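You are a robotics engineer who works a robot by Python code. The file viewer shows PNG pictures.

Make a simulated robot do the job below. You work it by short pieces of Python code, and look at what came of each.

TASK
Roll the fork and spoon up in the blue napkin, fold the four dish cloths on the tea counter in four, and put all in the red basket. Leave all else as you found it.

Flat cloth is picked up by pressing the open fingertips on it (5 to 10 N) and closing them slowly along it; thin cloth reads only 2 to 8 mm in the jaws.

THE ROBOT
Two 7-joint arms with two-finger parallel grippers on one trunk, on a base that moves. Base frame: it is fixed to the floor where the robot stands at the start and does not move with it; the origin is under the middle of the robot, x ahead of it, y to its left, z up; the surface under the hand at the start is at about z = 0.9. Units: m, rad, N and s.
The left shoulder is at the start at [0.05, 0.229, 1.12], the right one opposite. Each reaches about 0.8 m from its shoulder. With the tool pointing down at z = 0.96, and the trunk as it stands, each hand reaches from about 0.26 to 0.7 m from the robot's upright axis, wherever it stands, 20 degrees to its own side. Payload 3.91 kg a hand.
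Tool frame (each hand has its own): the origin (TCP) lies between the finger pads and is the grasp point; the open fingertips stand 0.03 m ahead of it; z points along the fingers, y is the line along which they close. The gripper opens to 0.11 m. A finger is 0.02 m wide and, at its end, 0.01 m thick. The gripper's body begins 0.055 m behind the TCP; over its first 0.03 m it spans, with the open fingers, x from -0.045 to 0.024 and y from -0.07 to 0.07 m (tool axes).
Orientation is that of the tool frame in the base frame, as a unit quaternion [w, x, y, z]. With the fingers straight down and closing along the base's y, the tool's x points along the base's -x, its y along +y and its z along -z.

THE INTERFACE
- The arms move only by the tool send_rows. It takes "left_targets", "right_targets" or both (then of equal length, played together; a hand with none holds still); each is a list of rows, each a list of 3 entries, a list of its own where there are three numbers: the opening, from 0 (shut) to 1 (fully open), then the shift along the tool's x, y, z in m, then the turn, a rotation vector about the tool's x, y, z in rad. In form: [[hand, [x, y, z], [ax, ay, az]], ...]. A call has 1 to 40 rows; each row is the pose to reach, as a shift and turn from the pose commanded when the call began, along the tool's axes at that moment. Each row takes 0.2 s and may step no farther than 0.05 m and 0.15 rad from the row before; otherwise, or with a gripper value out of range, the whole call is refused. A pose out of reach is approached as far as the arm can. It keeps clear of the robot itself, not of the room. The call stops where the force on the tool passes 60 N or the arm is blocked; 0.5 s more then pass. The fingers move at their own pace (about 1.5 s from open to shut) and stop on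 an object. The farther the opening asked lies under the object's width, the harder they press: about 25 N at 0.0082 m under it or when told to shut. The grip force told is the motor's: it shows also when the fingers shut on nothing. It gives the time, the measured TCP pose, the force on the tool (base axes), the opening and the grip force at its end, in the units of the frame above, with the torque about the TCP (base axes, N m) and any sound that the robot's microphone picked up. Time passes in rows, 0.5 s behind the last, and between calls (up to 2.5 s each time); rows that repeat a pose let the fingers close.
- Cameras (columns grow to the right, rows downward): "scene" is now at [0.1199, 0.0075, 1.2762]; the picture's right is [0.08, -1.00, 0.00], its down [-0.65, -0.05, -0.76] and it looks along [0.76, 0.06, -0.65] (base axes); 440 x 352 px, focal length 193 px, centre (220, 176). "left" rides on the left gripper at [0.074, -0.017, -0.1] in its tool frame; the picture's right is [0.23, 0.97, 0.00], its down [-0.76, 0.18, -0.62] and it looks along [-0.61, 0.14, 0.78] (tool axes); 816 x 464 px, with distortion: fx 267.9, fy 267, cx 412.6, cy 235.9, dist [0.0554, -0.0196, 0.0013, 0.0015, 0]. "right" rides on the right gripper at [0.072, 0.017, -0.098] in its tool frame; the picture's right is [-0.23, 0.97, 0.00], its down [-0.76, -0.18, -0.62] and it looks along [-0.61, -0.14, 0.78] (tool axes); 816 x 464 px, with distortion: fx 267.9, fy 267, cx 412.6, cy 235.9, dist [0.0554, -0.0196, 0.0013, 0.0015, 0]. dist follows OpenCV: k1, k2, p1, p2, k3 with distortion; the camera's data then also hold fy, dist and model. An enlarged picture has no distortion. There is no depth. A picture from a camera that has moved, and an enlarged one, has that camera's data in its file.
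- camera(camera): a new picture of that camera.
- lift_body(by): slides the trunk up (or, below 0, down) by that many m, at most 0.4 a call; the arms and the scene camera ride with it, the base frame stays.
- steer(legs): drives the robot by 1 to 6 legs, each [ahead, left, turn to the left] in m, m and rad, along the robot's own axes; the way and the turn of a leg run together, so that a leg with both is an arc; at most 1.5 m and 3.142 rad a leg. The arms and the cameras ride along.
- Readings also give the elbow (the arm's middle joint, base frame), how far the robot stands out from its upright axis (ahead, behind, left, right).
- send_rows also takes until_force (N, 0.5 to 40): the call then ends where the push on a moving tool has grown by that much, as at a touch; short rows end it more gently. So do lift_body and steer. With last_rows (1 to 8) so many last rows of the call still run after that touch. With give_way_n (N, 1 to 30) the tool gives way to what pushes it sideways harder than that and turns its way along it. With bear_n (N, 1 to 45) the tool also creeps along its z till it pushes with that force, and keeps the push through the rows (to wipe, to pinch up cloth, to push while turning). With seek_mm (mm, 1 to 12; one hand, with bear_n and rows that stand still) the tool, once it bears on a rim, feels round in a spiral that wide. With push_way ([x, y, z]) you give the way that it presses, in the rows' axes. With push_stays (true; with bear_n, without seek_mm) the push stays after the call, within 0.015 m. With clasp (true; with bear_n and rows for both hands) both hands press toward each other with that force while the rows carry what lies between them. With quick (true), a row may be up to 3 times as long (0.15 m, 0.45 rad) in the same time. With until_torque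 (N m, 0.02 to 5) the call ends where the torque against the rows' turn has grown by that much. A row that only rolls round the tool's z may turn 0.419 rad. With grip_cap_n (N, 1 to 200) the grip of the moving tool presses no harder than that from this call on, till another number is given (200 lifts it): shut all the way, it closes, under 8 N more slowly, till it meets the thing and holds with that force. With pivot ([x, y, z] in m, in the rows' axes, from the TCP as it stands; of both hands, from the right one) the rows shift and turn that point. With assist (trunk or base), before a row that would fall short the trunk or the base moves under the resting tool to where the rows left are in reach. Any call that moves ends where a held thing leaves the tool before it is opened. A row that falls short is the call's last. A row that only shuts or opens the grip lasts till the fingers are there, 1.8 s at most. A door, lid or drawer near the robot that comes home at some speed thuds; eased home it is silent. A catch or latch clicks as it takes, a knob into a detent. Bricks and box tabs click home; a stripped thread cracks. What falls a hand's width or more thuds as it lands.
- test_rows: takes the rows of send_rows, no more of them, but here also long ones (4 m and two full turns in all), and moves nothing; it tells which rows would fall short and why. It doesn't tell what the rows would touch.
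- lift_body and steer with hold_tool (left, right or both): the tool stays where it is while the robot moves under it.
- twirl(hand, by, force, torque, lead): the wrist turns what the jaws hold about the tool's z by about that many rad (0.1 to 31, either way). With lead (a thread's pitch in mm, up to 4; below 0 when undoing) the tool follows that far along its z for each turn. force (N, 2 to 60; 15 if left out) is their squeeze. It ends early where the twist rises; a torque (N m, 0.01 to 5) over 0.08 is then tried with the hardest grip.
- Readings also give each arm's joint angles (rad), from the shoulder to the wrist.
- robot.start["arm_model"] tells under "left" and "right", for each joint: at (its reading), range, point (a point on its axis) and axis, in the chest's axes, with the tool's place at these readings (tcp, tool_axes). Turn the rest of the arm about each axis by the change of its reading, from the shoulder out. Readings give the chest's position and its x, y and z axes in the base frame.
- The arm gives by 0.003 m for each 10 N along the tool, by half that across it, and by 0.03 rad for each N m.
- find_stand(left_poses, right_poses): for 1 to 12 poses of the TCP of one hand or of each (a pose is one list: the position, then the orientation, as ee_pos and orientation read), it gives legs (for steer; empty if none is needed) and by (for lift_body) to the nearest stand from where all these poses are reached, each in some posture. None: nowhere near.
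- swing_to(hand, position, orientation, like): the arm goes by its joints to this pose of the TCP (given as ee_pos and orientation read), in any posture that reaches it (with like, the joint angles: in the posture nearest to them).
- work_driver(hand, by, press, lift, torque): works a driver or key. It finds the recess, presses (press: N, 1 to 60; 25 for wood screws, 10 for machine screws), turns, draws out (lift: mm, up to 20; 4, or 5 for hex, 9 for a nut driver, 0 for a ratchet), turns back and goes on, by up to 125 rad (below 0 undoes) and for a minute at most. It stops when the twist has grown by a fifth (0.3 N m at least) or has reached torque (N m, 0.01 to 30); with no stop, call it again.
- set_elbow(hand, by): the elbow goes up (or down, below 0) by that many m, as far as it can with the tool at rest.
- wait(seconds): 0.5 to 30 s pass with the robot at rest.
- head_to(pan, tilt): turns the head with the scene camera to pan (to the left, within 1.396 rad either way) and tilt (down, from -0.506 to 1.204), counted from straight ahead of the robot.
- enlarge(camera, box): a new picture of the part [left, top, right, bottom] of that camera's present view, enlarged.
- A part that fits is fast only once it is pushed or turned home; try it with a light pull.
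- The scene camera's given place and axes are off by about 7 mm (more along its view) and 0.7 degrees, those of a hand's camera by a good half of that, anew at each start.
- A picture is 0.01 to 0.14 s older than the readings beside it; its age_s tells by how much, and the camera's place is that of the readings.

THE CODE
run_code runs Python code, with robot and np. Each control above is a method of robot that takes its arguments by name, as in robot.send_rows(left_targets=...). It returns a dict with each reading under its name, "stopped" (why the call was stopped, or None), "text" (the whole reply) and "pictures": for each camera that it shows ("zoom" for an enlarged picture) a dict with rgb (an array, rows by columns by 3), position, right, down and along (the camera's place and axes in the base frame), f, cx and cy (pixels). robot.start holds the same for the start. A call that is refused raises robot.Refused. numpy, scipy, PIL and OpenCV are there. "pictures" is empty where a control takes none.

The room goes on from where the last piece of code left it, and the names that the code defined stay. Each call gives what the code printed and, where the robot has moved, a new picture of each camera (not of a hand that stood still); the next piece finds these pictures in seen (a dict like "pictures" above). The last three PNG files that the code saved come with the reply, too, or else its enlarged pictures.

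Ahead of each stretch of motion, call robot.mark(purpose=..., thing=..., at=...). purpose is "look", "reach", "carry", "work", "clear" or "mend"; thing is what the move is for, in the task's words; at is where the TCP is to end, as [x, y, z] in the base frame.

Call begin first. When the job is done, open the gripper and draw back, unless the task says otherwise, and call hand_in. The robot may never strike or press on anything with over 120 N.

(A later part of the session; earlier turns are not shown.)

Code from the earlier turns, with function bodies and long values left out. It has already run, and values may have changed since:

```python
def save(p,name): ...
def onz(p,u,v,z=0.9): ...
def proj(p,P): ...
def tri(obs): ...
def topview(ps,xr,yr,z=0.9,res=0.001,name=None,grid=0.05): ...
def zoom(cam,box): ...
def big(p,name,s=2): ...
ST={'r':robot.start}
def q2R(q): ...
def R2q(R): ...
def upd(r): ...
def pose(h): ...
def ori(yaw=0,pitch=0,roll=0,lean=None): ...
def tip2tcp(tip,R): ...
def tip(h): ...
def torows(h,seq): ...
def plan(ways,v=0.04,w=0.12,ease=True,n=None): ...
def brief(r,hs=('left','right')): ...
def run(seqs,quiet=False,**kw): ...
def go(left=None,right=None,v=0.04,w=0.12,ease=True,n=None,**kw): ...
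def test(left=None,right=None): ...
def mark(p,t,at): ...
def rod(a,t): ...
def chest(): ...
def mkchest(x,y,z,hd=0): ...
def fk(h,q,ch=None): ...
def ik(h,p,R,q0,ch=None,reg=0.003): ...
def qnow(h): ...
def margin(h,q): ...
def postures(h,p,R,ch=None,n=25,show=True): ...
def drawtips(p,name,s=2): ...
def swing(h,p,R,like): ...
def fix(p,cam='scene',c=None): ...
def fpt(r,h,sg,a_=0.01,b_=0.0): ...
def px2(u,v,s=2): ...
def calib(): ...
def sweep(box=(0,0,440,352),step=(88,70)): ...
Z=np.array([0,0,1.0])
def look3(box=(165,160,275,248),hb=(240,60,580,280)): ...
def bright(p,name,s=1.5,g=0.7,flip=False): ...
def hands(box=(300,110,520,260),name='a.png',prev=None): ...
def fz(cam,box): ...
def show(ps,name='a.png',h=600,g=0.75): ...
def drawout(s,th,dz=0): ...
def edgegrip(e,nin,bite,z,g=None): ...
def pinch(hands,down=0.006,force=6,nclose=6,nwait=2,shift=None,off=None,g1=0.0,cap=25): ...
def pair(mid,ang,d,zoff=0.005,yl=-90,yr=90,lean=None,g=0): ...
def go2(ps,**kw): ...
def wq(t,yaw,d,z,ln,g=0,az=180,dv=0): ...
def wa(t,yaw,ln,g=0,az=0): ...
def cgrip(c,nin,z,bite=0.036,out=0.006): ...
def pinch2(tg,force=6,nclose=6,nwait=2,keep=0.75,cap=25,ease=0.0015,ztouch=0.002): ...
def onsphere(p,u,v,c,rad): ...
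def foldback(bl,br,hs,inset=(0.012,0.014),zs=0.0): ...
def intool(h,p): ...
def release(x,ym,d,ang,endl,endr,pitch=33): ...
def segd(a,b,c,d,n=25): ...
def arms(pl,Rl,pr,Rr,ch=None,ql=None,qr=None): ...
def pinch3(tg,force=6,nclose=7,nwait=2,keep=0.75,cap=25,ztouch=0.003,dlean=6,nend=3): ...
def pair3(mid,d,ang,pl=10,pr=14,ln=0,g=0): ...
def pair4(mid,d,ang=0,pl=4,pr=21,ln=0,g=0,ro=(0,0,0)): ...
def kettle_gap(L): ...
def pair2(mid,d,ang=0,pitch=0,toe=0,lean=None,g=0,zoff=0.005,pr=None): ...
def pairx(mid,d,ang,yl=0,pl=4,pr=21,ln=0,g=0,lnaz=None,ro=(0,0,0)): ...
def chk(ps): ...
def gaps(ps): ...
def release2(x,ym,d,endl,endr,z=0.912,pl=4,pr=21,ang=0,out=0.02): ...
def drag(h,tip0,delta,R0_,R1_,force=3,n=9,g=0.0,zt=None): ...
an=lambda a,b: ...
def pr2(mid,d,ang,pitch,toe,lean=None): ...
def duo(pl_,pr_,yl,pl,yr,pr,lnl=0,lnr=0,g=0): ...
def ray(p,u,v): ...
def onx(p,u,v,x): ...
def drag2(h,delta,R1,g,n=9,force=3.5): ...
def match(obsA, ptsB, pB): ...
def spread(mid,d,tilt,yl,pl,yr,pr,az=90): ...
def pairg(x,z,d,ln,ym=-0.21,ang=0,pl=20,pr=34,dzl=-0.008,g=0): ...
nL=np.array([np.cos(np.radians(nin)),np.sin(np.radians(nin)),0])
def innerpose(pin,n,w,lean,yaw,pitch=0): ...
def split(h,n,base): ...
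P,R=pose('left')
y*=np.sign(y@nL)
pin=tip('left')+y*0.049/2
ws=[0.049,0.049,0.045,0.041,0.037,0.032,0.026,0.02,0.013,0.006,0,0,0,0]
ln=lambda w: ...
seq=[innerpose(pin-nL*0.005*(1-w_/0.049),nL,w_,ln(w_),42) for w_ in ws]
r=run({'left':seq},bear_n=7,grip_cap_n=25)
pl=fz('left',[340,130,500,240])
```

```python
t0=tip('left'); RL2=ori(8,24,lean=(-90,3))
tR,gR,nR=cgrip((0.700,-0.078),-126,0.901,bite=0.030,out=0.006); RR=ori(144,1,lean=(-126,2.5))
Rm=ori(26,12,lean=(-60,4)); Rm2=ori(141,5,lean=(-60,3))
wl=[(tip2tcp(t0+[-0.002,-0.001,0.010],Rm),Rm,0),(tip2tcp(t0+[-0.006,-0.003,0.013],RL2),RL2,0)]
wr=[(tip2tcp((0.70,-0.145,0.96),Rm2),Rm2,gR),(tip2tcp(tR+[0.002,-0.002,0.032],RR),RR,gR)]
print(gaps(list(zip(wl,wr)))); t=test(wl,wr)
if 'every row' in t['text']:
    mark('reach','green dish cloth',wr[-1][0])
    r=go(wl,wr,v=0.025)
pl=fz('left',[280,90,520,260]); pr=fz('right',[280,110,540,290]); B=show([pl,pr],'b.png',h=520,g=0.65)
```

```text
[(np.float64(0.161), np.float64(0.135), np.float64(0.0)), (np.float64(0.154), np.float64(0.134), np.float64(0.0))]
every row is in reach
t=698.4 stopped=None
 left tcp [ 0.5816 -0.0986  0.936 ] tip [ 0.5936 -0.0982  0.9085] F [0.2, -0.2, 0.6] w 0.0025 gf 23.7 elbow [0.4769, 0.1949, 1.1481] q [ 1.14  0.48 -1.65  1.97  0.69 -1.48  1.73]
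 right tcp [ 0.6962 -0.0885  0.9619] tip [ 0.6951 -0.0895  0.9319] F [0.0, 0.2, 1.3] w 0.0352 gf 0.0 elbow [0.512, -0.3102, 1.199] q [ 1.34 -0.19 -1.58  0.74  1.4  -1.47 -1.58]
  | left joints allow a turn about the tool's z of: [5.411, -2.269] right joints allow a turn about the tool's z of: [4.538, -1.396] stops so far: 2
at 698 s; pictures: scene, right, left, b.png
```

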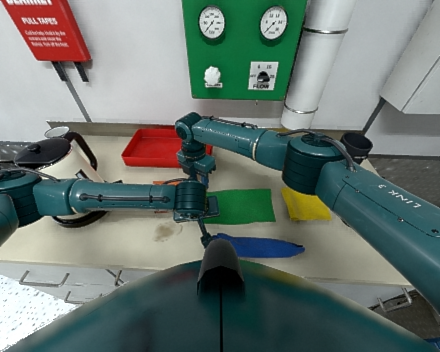

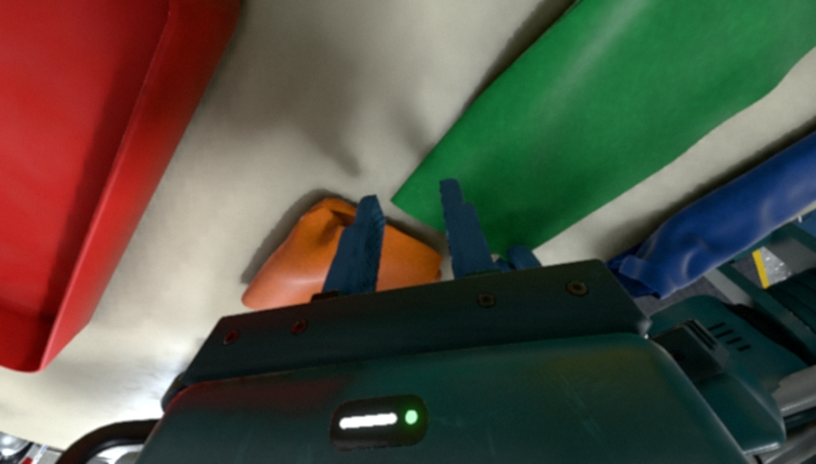

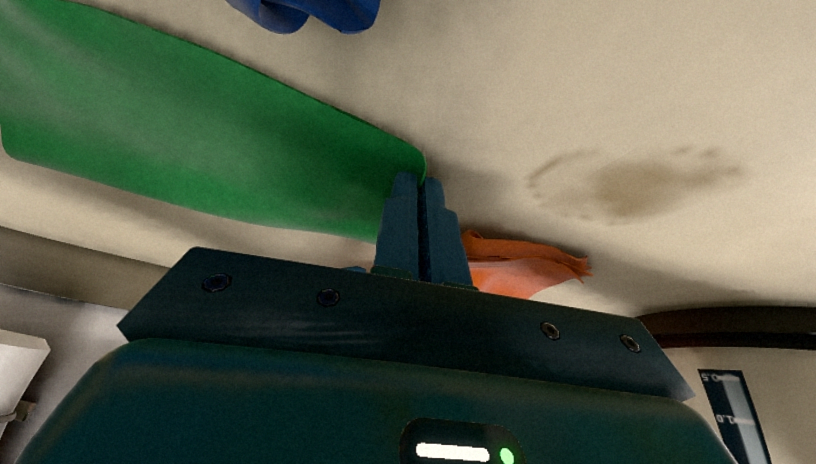

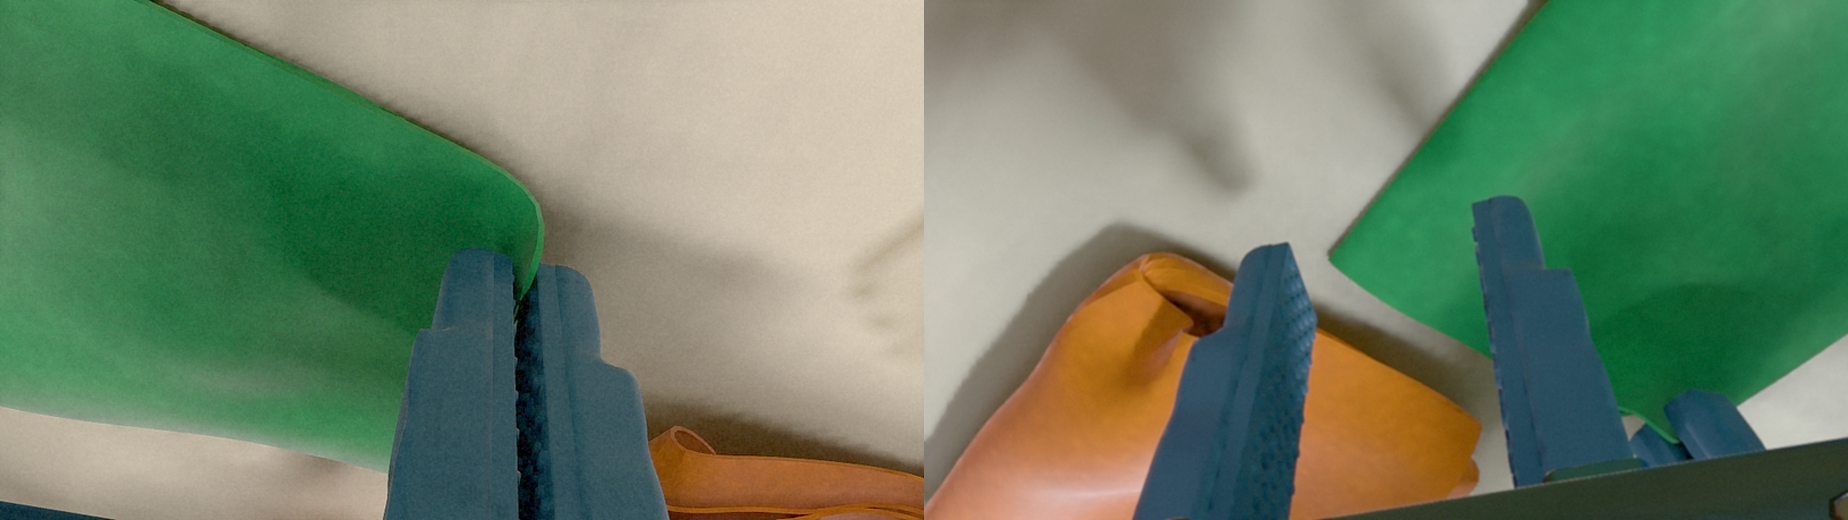

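```python
c=onz(*B(1330,258),0.903); print(c,an(c,onz(*B(1540,5),0.905)),an(c,onz(*B(1485,352),0.904)))
for uv in [(1160,253),(1230,283),(1320,330),(1480,425)]: print(onz(*B(*uv),0.905),onz(*B(*uv),0.912))
```

```text
[ 0.6948731 -0.0712334  0.903    ] -86.8 -175.3
[ 0.7254628  -0.04934396  0.905     ] [ 0.7265248  -0.05361125  0.912     ]
[ 0.70920447 -0.05253547  0.905     ] [ 0.71100555 -0.05665767  0.912     ]
[ 0.68516184 -0.05500731  0.905     ] [ 0.68805587 -0.05901715  0.912     ]
[ 0.63266206 -0.0571866   0.905     ] [ 0.63794265 -0.06109737  0.912     ]
at 698 s; pictures: none, as the robot has not moved
```

```python
def press(h,pin,n,w,lean,yaw,force=7,pitch=0):
    P=innerpose(pin+0.009*Z,n,w,lean,yaw,pitch); r=go(**{h:[P]},v=0.012,quiet=True); base=np.array(r[h+'_ft_torque'])
    r=run({h:[innerpose(pin+0.003*Z,n,w,lean,yaw,pitch)]+[innerpose(pin+0.001*Z,n,w,lean,yaw,pitch)]*4},bear_n=force,quiet=True)
    print('F',r[h+'_ft_force'],'cop',split(h,n,base),'tip',tip(h)); return base
def pinnow(h,n):
    y=pose(h)[1].apply([0,1,0]); y*=np.sign(y@n); return tip(h)+y*ST['r'][h+'_grip_width']/2
def closeon(h,n,w0,lean0,yaw,force=7,pitch=0,slide=0.005,t2=0.0021,lmax=6):
    pin=pinnow(h,n); f=lambda w: np.degrees(np.arcsin(t2/(w+0.006)))
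    ws=[w0,w0-0.004,w0-0.008]+list(np.linspace(w0-0.008,0,5)[1:])+[0,0,0]
    seq=[innerpose(pin-n*slide*(1-w_/w0),n,w_,min(lean0+f(w_)-f(w0),lmax),yaw,pitch) for w_ in ws]
    return run({h:seq},bear_n=force,grip_cap_n=25)
nin=-128; nR=np.array([np.cos(np.radians(nin)),np.sin(np.radians(nin)),0]); pin=np.array([0.695,-0.071,0.903])+nR*0.030
base=press('right',pin,nR,0.035,2.6,142)
pr=fz('right',[300,110,520,260]); B=show([pr],'b.png',h=600,g=0.65)
```

```text
F [0.4, 0.7, 3.2] cop 0.0348 tip [ 0.68733447 -0.08122519  0.90103753]
at 701 s; pictures: scene, right, b.png
```

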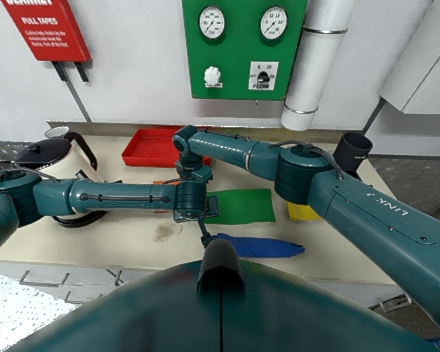

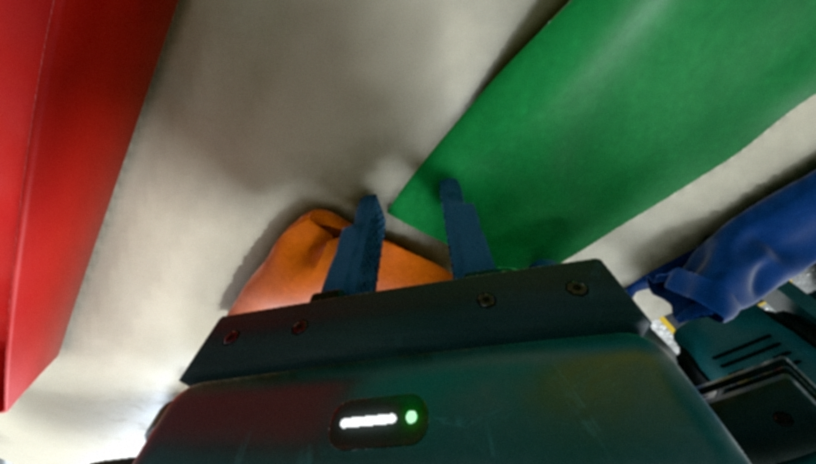

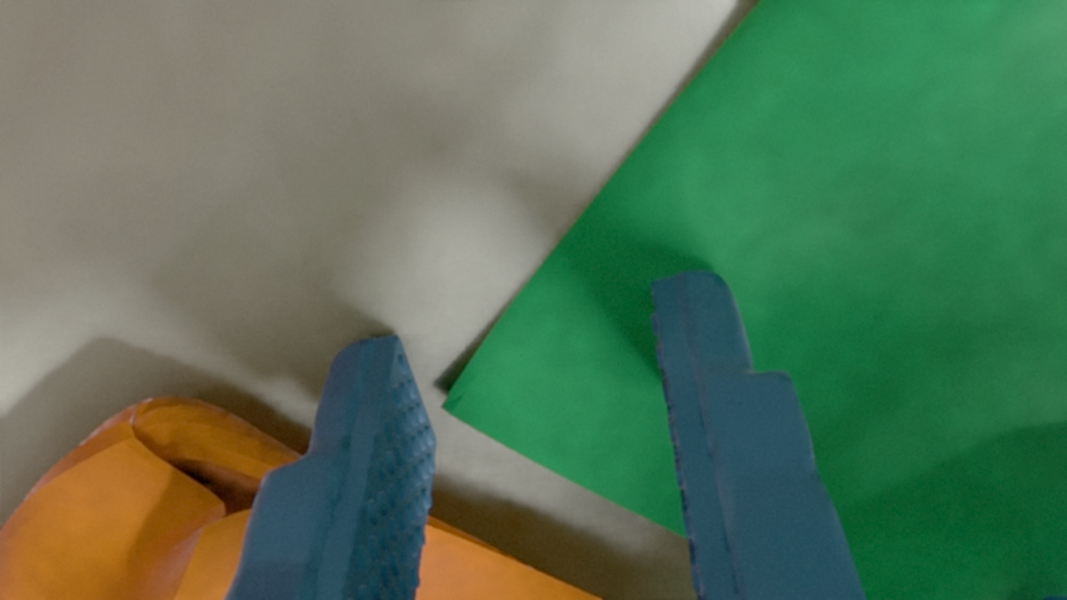

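```python
r=closeon('right',nR,0.035,3.4,142,force=6)
t0=tip('right'); Rc=pose('right')[1]
if r['right_grip_force']<15: r=run({'right':[(tip2tcp(t0+dz*Z,Rc),Rc,0.0) for dz in (0.0005,0.001,0.0015,0.0015,0.003)]},grip_cap_n=25)
pr=fz('right',[300,110,520,260]); B=show([pr],'b.png',h=600,g=0.65)
```

```text
t=703.1 stopped=None
 right tcp [ 0.681  -0.0881  0.9313] tip [ 0.6789 -0.0905  0.9015] F [-1.1, 1.1, 5.9] w 0.0030 gf 19.8 elbow [0.5041, -0.2971, 1.182] q [ 1.28 -0.23 -1.6   0.68  1.37 -1.48 -1.55]
  | right joints allow a turn about the tool's z of: [4.538, -1.396] stops so far: 2
at 703 s; pictures: scene, right, b.png
```

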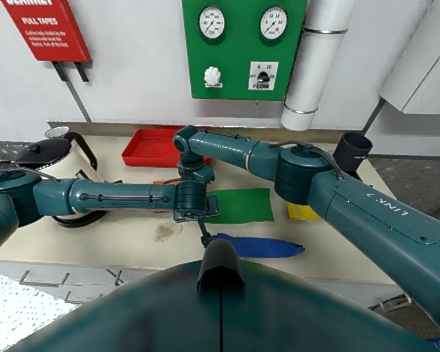

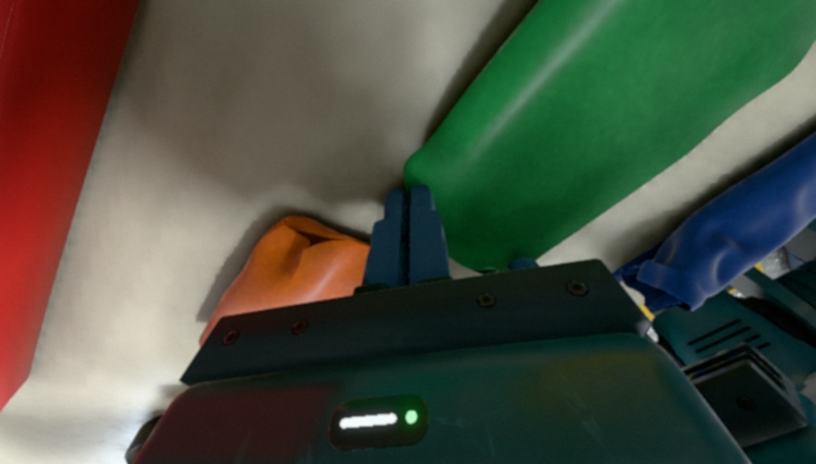

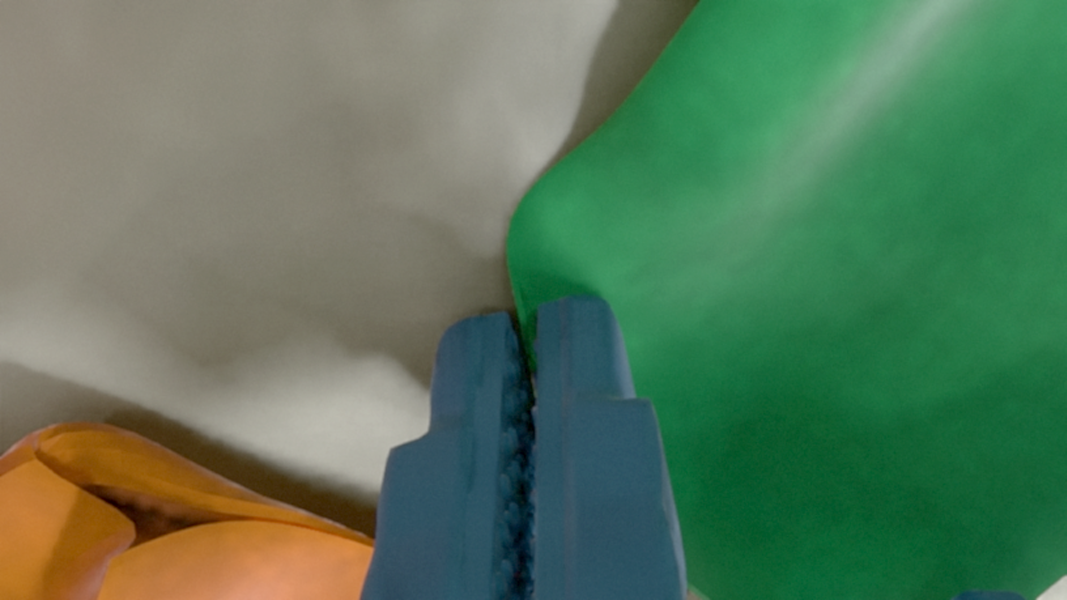

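```python
arc=[duo((0.594,-0.108,0.940),(0.682,-0.103,0.944),6,24,154,2,-4,-4),
     duo((0.595,-0.143,0.982),(0.685,-0.141,0.987),2,23,168,3,-4,-4),
     duo((0.597,-0.195,1.001),(0.688,-0.195,1.006),-3,22,180,3,-1,-1),
     duo((0.599,-0.245,0.985),(0.690,-0.245,0.990),-9,21,188,3,1,4)]
print(gaps(arc)); t=test([p[0] for p in arc],[p[1] for p in arc])
if 'every row' in t['text']:
    mark('work','green dish cloth',arc[-1][0][0])
    r=go2(arc,v=0.022)
    pl=fz('left',[100,20,600,300]); pr=fz('right',[220,40,720,320]); B=show([pl,pr],'b.png',h=520,g=0.65)
```

```text
[(np.float64(0.147), np.float64(0.134), np.float64(0.0)), (np.float64(0.152), np.float64(0.141), np.float64(0.0)), (np.float64(0.151), np.float64(0.169), np.float64(0.0)), (np.float64(0.152), np.float64(0.202), np.float64(0.0))]
every row is in reach
t=705.8 stopped=None
 left tcp [ 0.5881 -0.2435  1.0126] tip [ 0.5987 -0.2446  0.9846] F [0.5, -0.2, 0.2] w 0.0025 gf 23.4 elbow [0.519, 0.064, 1.187] q [ 1.3   0.04 -1.56  1.68  0.94 -1.58  1.46]
 right tcp [ 0.6917 -0.2474  1.0178] tip [ 0.6904 -0.2456  0.9879] F [-0.6, 0.5, 0.7] w 0.0029 gf 19.5 elbow [0.508, -0.489, 1.2189] q [ 1.4   0.4  -1.49  1.35  1.48 -1.52 -2.34]
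  | left joints allow a turn about the tool's z of: [4.712, -2.269] right joints allow a turn about the tool's z of: [5.411, -0.524] stops so far: 2
at 706 s; pictures: scene, right, left, b.png
```

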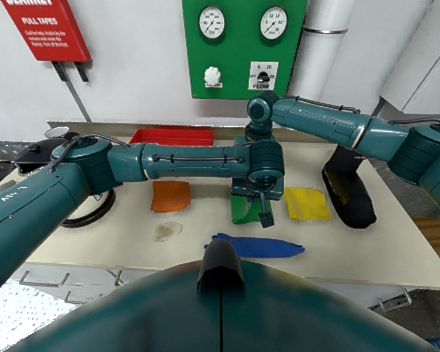

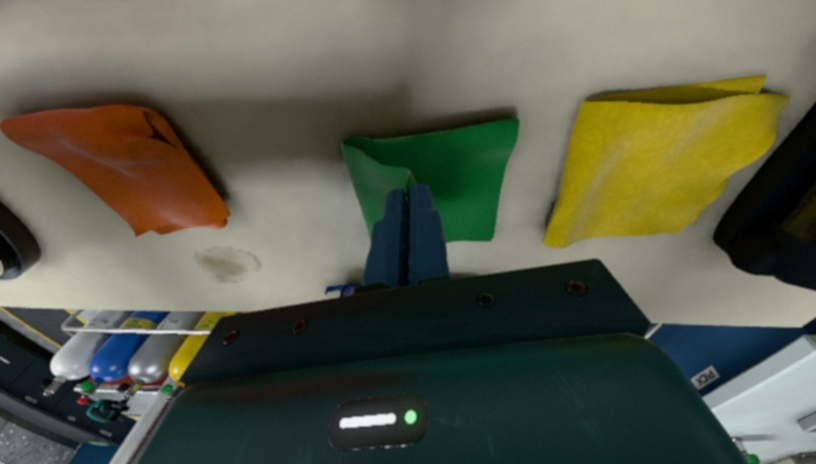

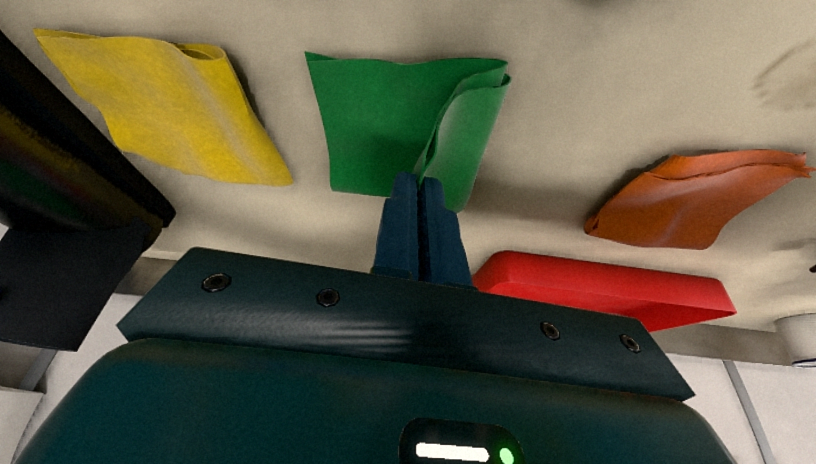

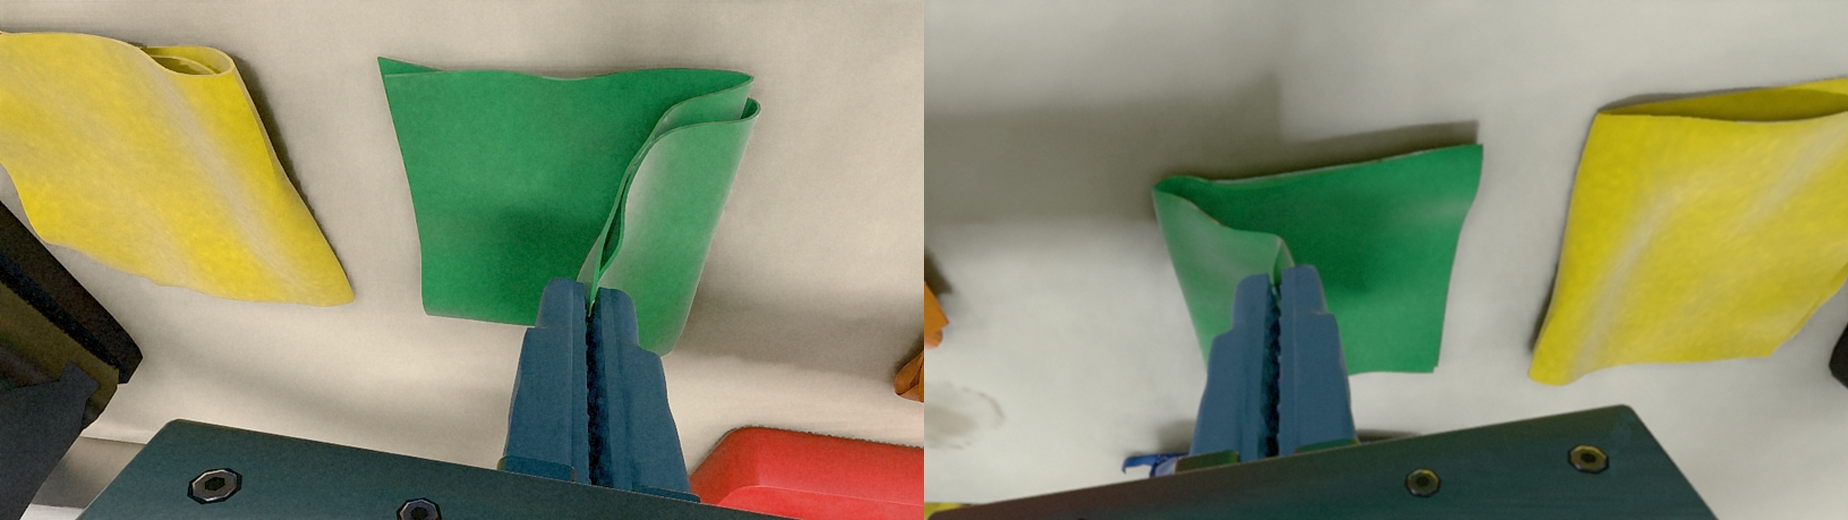

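```python
print('loose',onz(*B(378,58),0.895),onz(*B(1439,366),0.901),tri([B(378,58),B(1439,366)]))
print('spine',tri([B(426,314),B(1482,145)]))
```

```text
loose [ 0.57822717 -0.32252722  0.895     ] [ 0.58586774 -0.31711116  0.901     ] (array([ 0.57872271, -0.32099652,  0.89375374]), [np.float64(0.001898697842565127), np.float64(0.0018986978425652042)])
spine (array([ 0.70180819, -0.32433351,  0.90609941]), [np.float64(0.004006418880885448), np.float64(0.004006418880885332)])
at 706 s; pictures: none, as the robot has not moved
```

```python
arc=[duo((0.598,-0.281,0.950),(0.690,-0.276,0.955),-14,21,194,3,2,8),
     duo((0.597,-0.301,0.914),(0.689,-0.294,0.919),-18,20,198,3,3,12)]
mark('work','green dish cloth',arc[-1][0][0])
r=go2(arc,v=[0.02,0.013])
pl=fz('left',[260,70,680,300]); pr=fz('right',[220,70,570,290]); B=show([pl,pr],'b.png',h=520,g=0.65)
```

```text
t=707.6 stopped=None
 left tcp [ 0.5867 -0.3003  0.9427] tip [ 0.5965 -0.302   0.9144] F [0.4, -0.3, 0.5] w 0.0025 gf 23.5 elbow [0.503, 0.0089, 1.16] q [ 1.21 -0.14 -1.67  1.39  0.89 -1.41  1.28]
 right tcp [ 0.6903 -0.3003  0.949 ] tip [ 0.6889 -0.2944  0.9196] F [-1.1, 0.2, 0.7] w 0.0029 gf 19.1 elbow [0.477, -0.5352, 1.18] q [ 1.23  0.56 -1.46  1.35  1.49 -1.33 -2.7 ]
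  | left joints allow a turn about the tool's z of: [4.538, -2.269] right joints allow a turn about the tool's z of: [5.76, -0.175] stops so far: 2
at 708 s; pictures: scene, right, left, b.png
```

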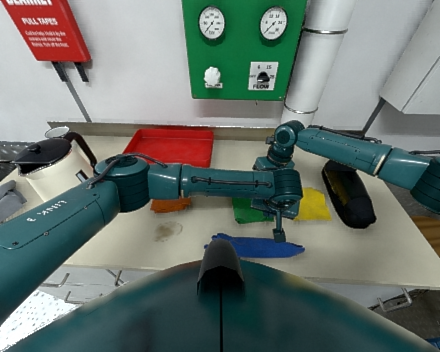

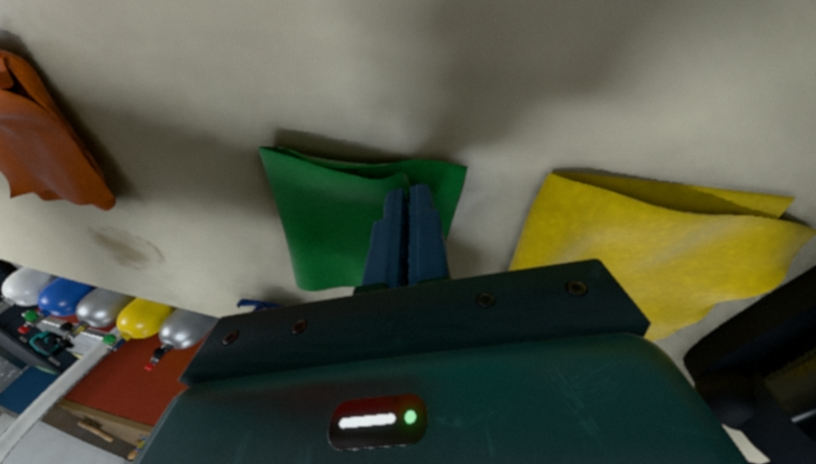

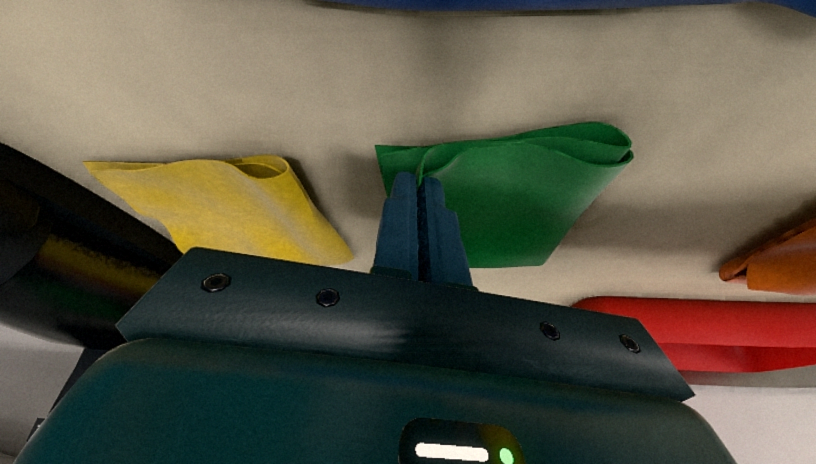

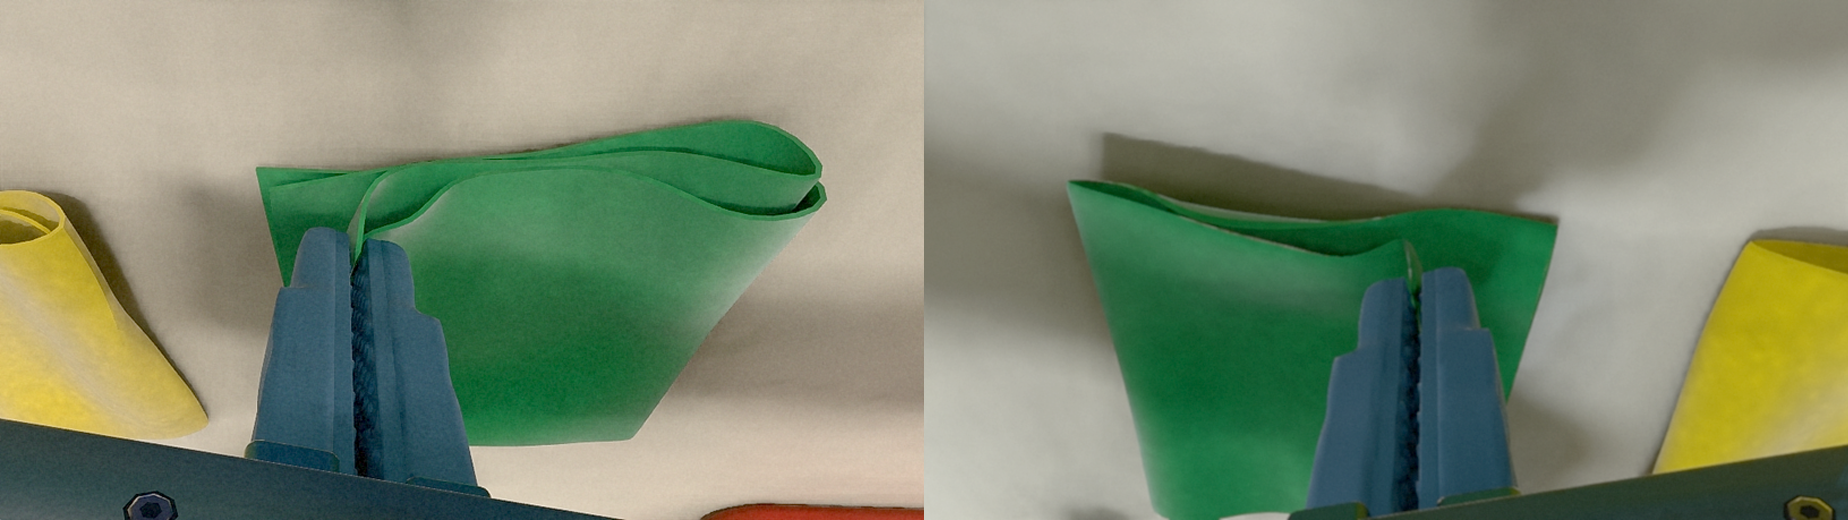

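```python
a=duo((0.597,-0.302,0.911),(0.689,-0.296,0.916),-18,20,198,3,3,12,g=0.0)
b=duo((0.597,-0.302,0.912),(0.689,-0.296,0.917),-18,20,198,3,3,12,g=0.13)
c=duo((0.592,-0.321,0.915),(0.692,-0.315,0.920),-18,19,198,3,0,10,g=0.16)
e=duo((0.588,-0.328,0.940),(0.696,-0.330,0.945),-18,19,196,3,-3,6,g=0.2)
f=duo((0.53,-0.16,1.04),(0.68,-0.30,0.985),-50,5,182,-3,-6,0,g=0.35)
seq=plan({'left':[c[0],e[0],f[0]],'right':[c[1],e[1],f[1]]},v=[0.008,0.018,0.04],w=0.14)
for i,h in enumerate(('left','right')): seq[h]=[a[i],b[i],b[i]]+[(p,R,max(g,0.13)) for p,R,g in seq[h][1:]]
print(gaps([e,f]))
mark('clear','green dish cloth',f[0][0])
r=run(seq)
p=fz('scene',[200,160,320,250]); A=show([p],'c.png',h=700,g=0.65)
pr=fz('right',[230,70,550,270]); B=show([pr],'b.png',h=520,g=0.65)
```

```text
[(np.float64(0.163), np.float64(0.249), np.float64(0.0)), (np.float64(0.224), np.float64(0.15), np.float64(0.0))]
t=711.1 stopped=None
 left tcp [ 0.5284 -0.1536  1.0698] tip [ 0.5299 -0.1589  1.0403] F [0.1, -0.5, 0.0] w 0.0389 gf 0.0 elbow [0.506, 0.1779, 1.218] q [ 1.38  0.42 -1.43  2.03  1.39 -1.53  0.72]
 right tcp [ 0.6791 -0.2994  1.0144] tip [ 0.6806 -0.2994  0.9844] F [0.3, 0.6, 0.8] w 0.0378 gf 0.1 elbow [0.487, -0.5368, 1.2209] q [ 1.39  0.57 -1.51  1.55  1.38 -1.5  -2.2 ]
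  | left joints allow a turn about the tool's z of: [3.665, -2.443] right joints allow a turn about the tool's z of: [5.411, -0.698] stops so far: 2
at 711 s; pictures: scene, right, left, c.png, b.png
```

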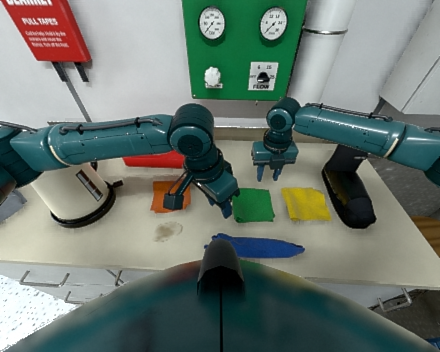

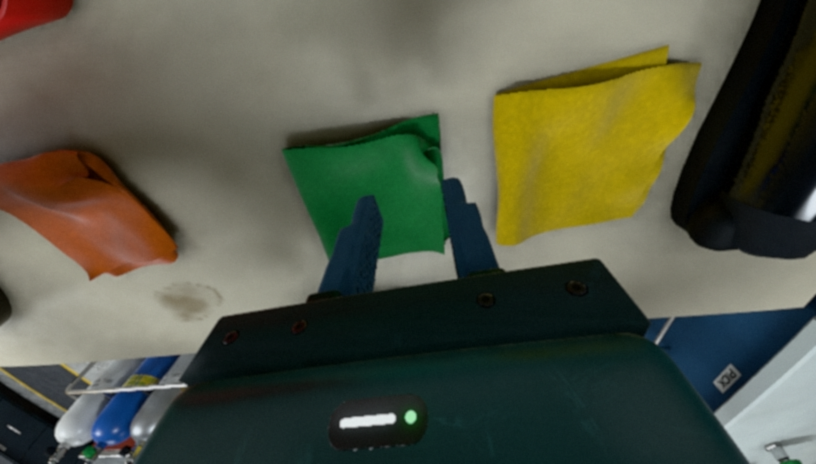

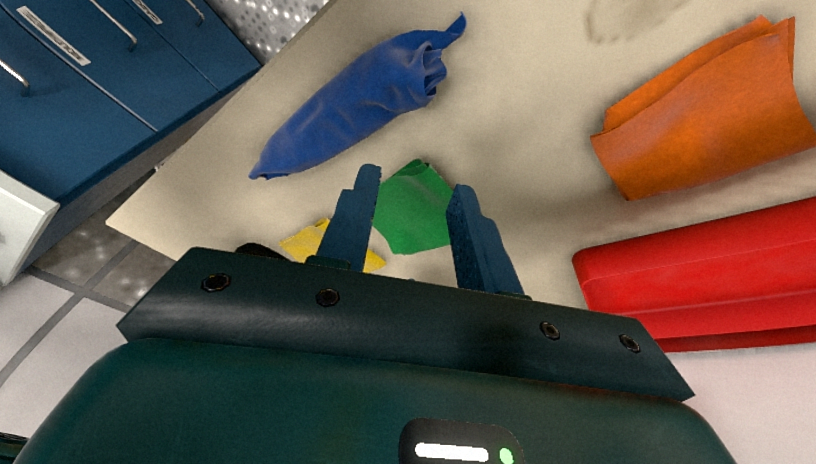

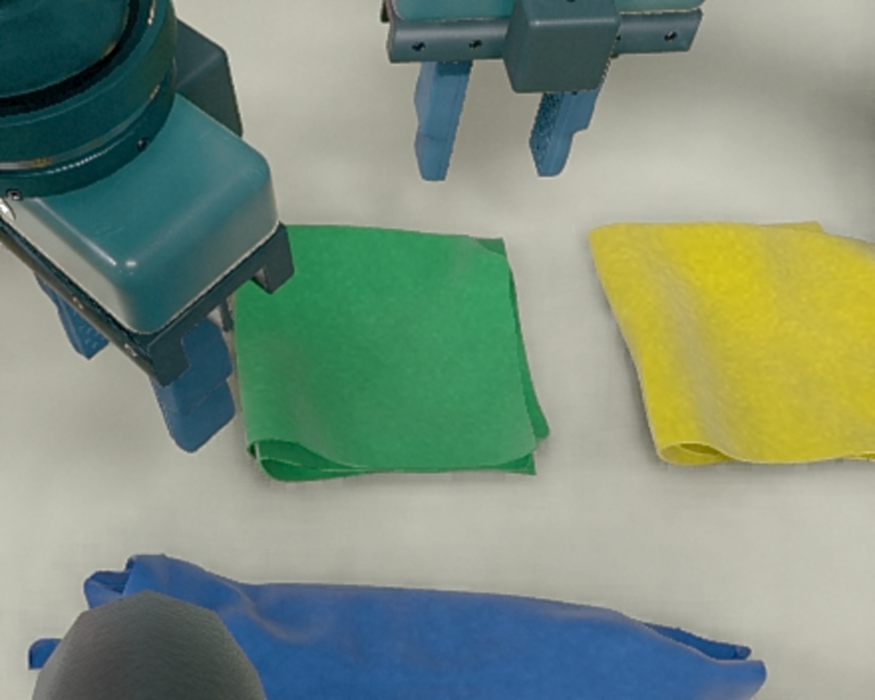

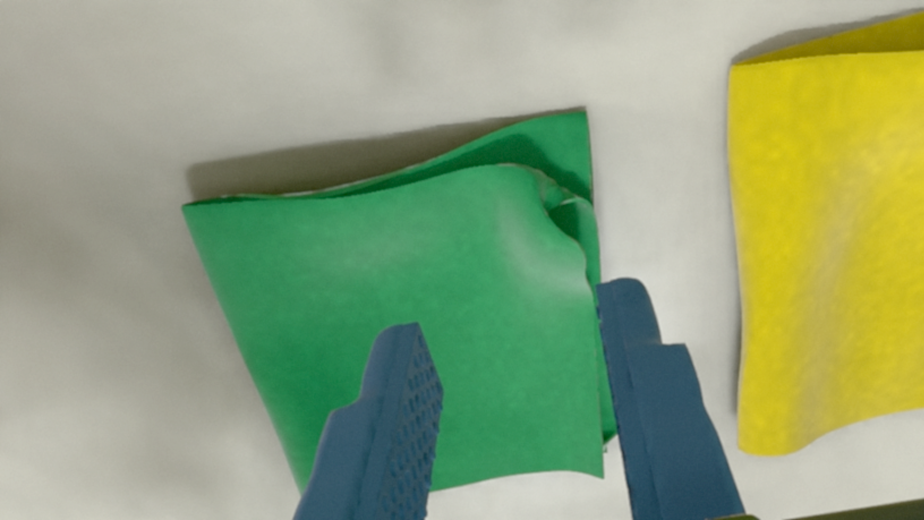

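```python
Rr=ori(180,-14); gS=0.5
Rl=ori(-75,0,lean=(0,8))
wl=[(tip2tcp((0.49,-0.05,1.06),ori(-62,2)),ori(-62,2),0.33),(tip2tcp((0.47,0.02,1.07),Rl),Rl,0.32),(tip2tcp((0.47,0.03,1.07),Rl),Rl,0.32)]
wr=[(tip2tcp((0.665,-0.285,0.96),ori(181,-8)),ori(181,-8),0.45),(tip2tcp((0.642,-0.267,0.93),Rr),Rr,gS),(tip2tcp((0.640,-0.266,0.913),Rr),Rr,gS)]
print(gaps(list(zip(wl,wr)))); t=test(wl+[wl[-1]],wr+[(tip2tcp((0.825,-0.238,0.906),Rr),Rr,gS)])
if 'every row' in t['text']:
    mark('reach','green dish cloth',wr[-1][0])
    r=go(wl,wr,v=[0.04,0.03,0.012],quiet=True)
    r=go(right=[(tip2tcp((0.640,-0.266,0.898),Rr),Rr,gS)],v=0.004,until_force=3)
    t0=tip('right'); mark('carry','green dish cloth',tip2tcp(t0+[0.185,0.028,0],Rr))
    r=drag2('right',(0.185,0.028,-0.001),Rr,gS,n=11,force=6)
    p=fz('scene',[180,120,340,240]); A=show([p],'c.png',h=700,g=0.65)
```

```text
[(np.float64(0.286), np.float64(0.175), np.float64(0.0)), (np.float64(0.33), np.float64(0.229), np.float64(0.0042)), (np.float64(0.341), np.float64(0.238), np.float64(0.0057))]
every row is in reach
t=714.6 stopped=stopped in row 4 (right hand): the force on the tool changed by as much as was asked; the commanded pose now lies on the row's line, as far along as the tool got
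 right tcp [ 0.6324 -0.266   0.9362] tip [ 0.6396 -0.2661  0.9071] F [0.6, 0.7, 2.6] w 0.0549 gf 0.0 elbow [0.4743, -0.538, 1.1772] q [ 1.23  0.57 -1.62  1.78  1.   -1.33 -1.85]
  | right joints allow a turn about the tool's z of: [5.76, -1.222] stops so far: 2 stopped in row 4 (right hand): the force on the tool changed by as much as was asked; the commanded pose now lies on the row's line, as far along as the tool got
t=717.1 stopped=None
 right tcp [ 0.8162 -0.2385  0.9341] tip [ 0.8234 -0.2385  0.905 ] F [-0.3, 1.2, 5.5] w 0.0549 gf 0.1 elbow [0.5171, -0.3859, 1.1819] q [ 1.28  0.06 -1.5   0.64  1.2  -1.18 -2.5 ]
  | right joints allow a turn about the tool's z of: [5.585, -0.524] stops so far: 2
at 717 s; pictures: scene, right, left, c.png
```

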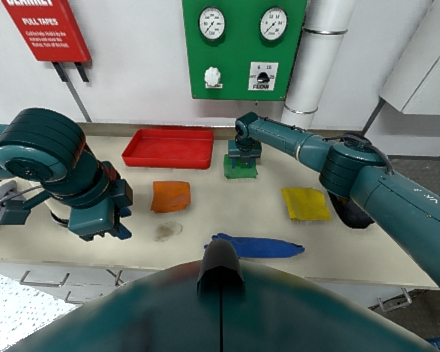

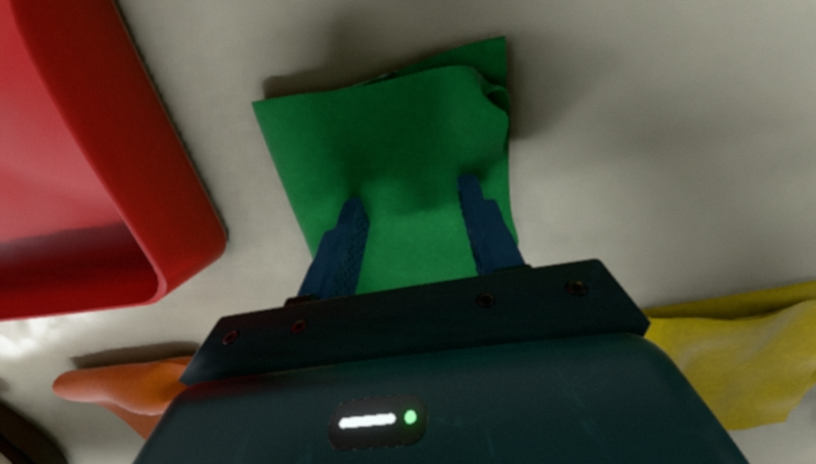

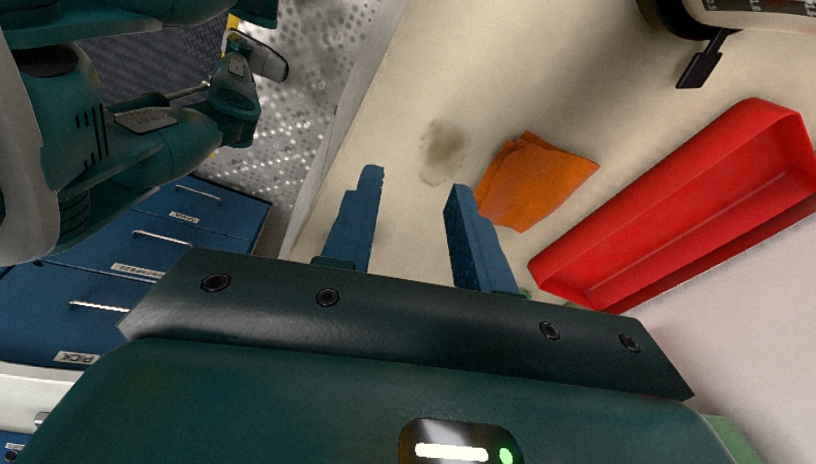

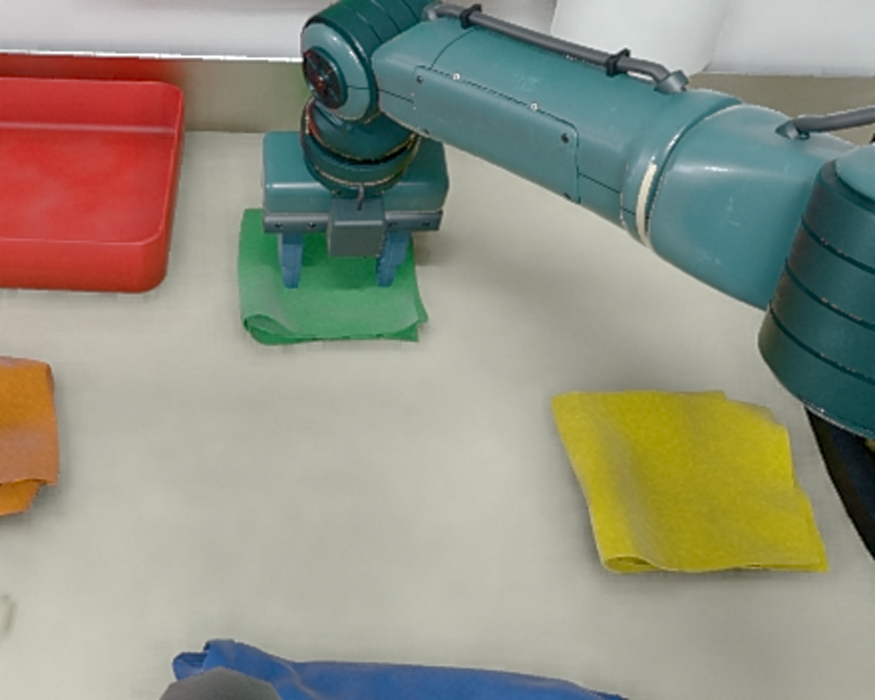

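```python
Rc=pose('right')[1]; t0=tip('right'); Rrm=ori(150,-4,lean=(0,6)); Rrw=ori(110,25,lean=(0,5))
wr=[(tip2tcp(t0+0.025*Z,Rc),Rc,0.48),(tip2tcp((0.75,-0.28,1.0),Rrm),Rrm,0.35),(tip2tcp((0.65,-0.33,1.05),ori(125,15)),ori(125,15),0.3),(tip2tcp((0.60,-0.35,1.07),Rrw),Rrw,0.27)]
Ra=ori(-60,0,lean=(0,3)); Rb=ori(-35,0); Rc_=ori(-5,0); Rd=ori(15,4)
wl=[(tip2tcp((0.475,0.06,1.12),Ra),Ra,0.32),(tip2tcp((0.485,0.18,1.19),Rb),Rb,0.32),(tip2tcp((0.485,0.37,1.18),Rc_),Rc_,0.32),(tip2tcp((0.50,0.49,1.07),Rd),Rd,0.32)]
q=None
for w_ in wl:
    q,e,_=ik('left',w_[0],w_[1],qnow('left') if q is None else q,None); L=fk('left',q,None)[2]; print(np.round(L[3],3),np.round(L[5],3),round(kettle_gap(L),3),round(e,4),np.round(q,2))
t=test(wl,wr)
st=robot.start['pictures']['scene']; show([st],'a.png',h=900);
```

```text
[0.375 0.339 1.273] [0.463 0.06  1.34 ] 0.259 0.0 [ 1.55  1.1  -1.25  2.41  1.75 -1.77  0.27]
[0.292 0.373 1.285] [0.485 0.18  1.41 ] 0.266 0.0 [ 1.67  1.39 -1.15  2.17  1.9  -1.98  0.24]
[0.211 0.382 1.277] [0.485 0.37  1.4  ] 0.256 0.0 [ 1.58  1.65 -1.16  1.75  1.65 -1.99  0.03]
[0.204 0.382 1.275] [0.485 0.486 1.289] 0.235 0.0 [ 1.43  1.68 -1.39  1.39  1.58 -1.55 -0.03]
every row is in reach
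at 717 s; pictures: scene, a.png
```

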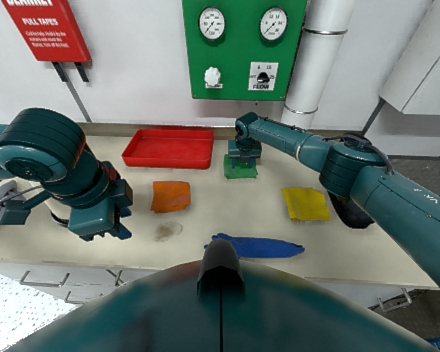

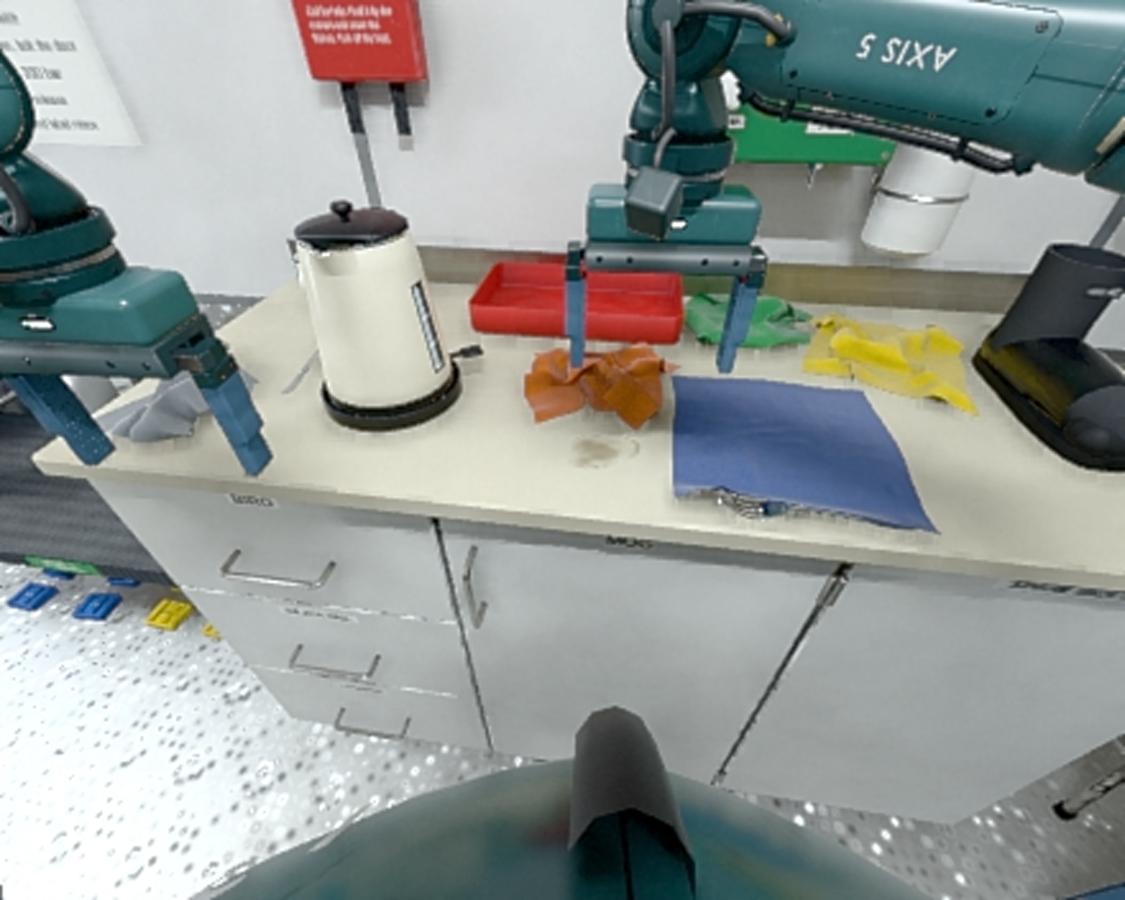

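```python
mark('reach','grey dish cloth',wl[-1][0])
r=go(wl,wr,v=[0.03,0.045,0.048,0.04],w=0.14)
pl=fix(robot.camera(camera='left')['pictures']['left'],'left')
topview([pl],(0.42,0.85),(0.33,0.72),z=0.897,res=0.0005,name='t.png');
```

```text
t=720.8 stopped=None
 left tcp [0.4988 0.4891 1.0995] tip [0.5007 0.4897 1.0696] F [-0.1, -0.5, 0.3] w 0.0358 gf 0.1 elbow [0.205, 0.3821, 1.275] q [ 1.46  1.68 -1.42  1.39  1.57 -1.55 -0.03]
 right tcp [ 0.6025 -0.3625  1.0951] tip [ 0.6006 -0.3507  1.0676] F [-1.6, 0.5, 0.4] w 0.0298 gf 0.1 elbow [0.3959, -0.636, 1.2151] q [ 1.22  0.99 -1.12  1.85  1.75 -1.51 -1.11]
  | left joints allow a turn about the tool's z of: [2.967, -2.967] right joints allow a turn about the tool's z of: [4.189, -1.745] stops so far: 2
at 721 s; pictures: scene, right, left, t.png
```

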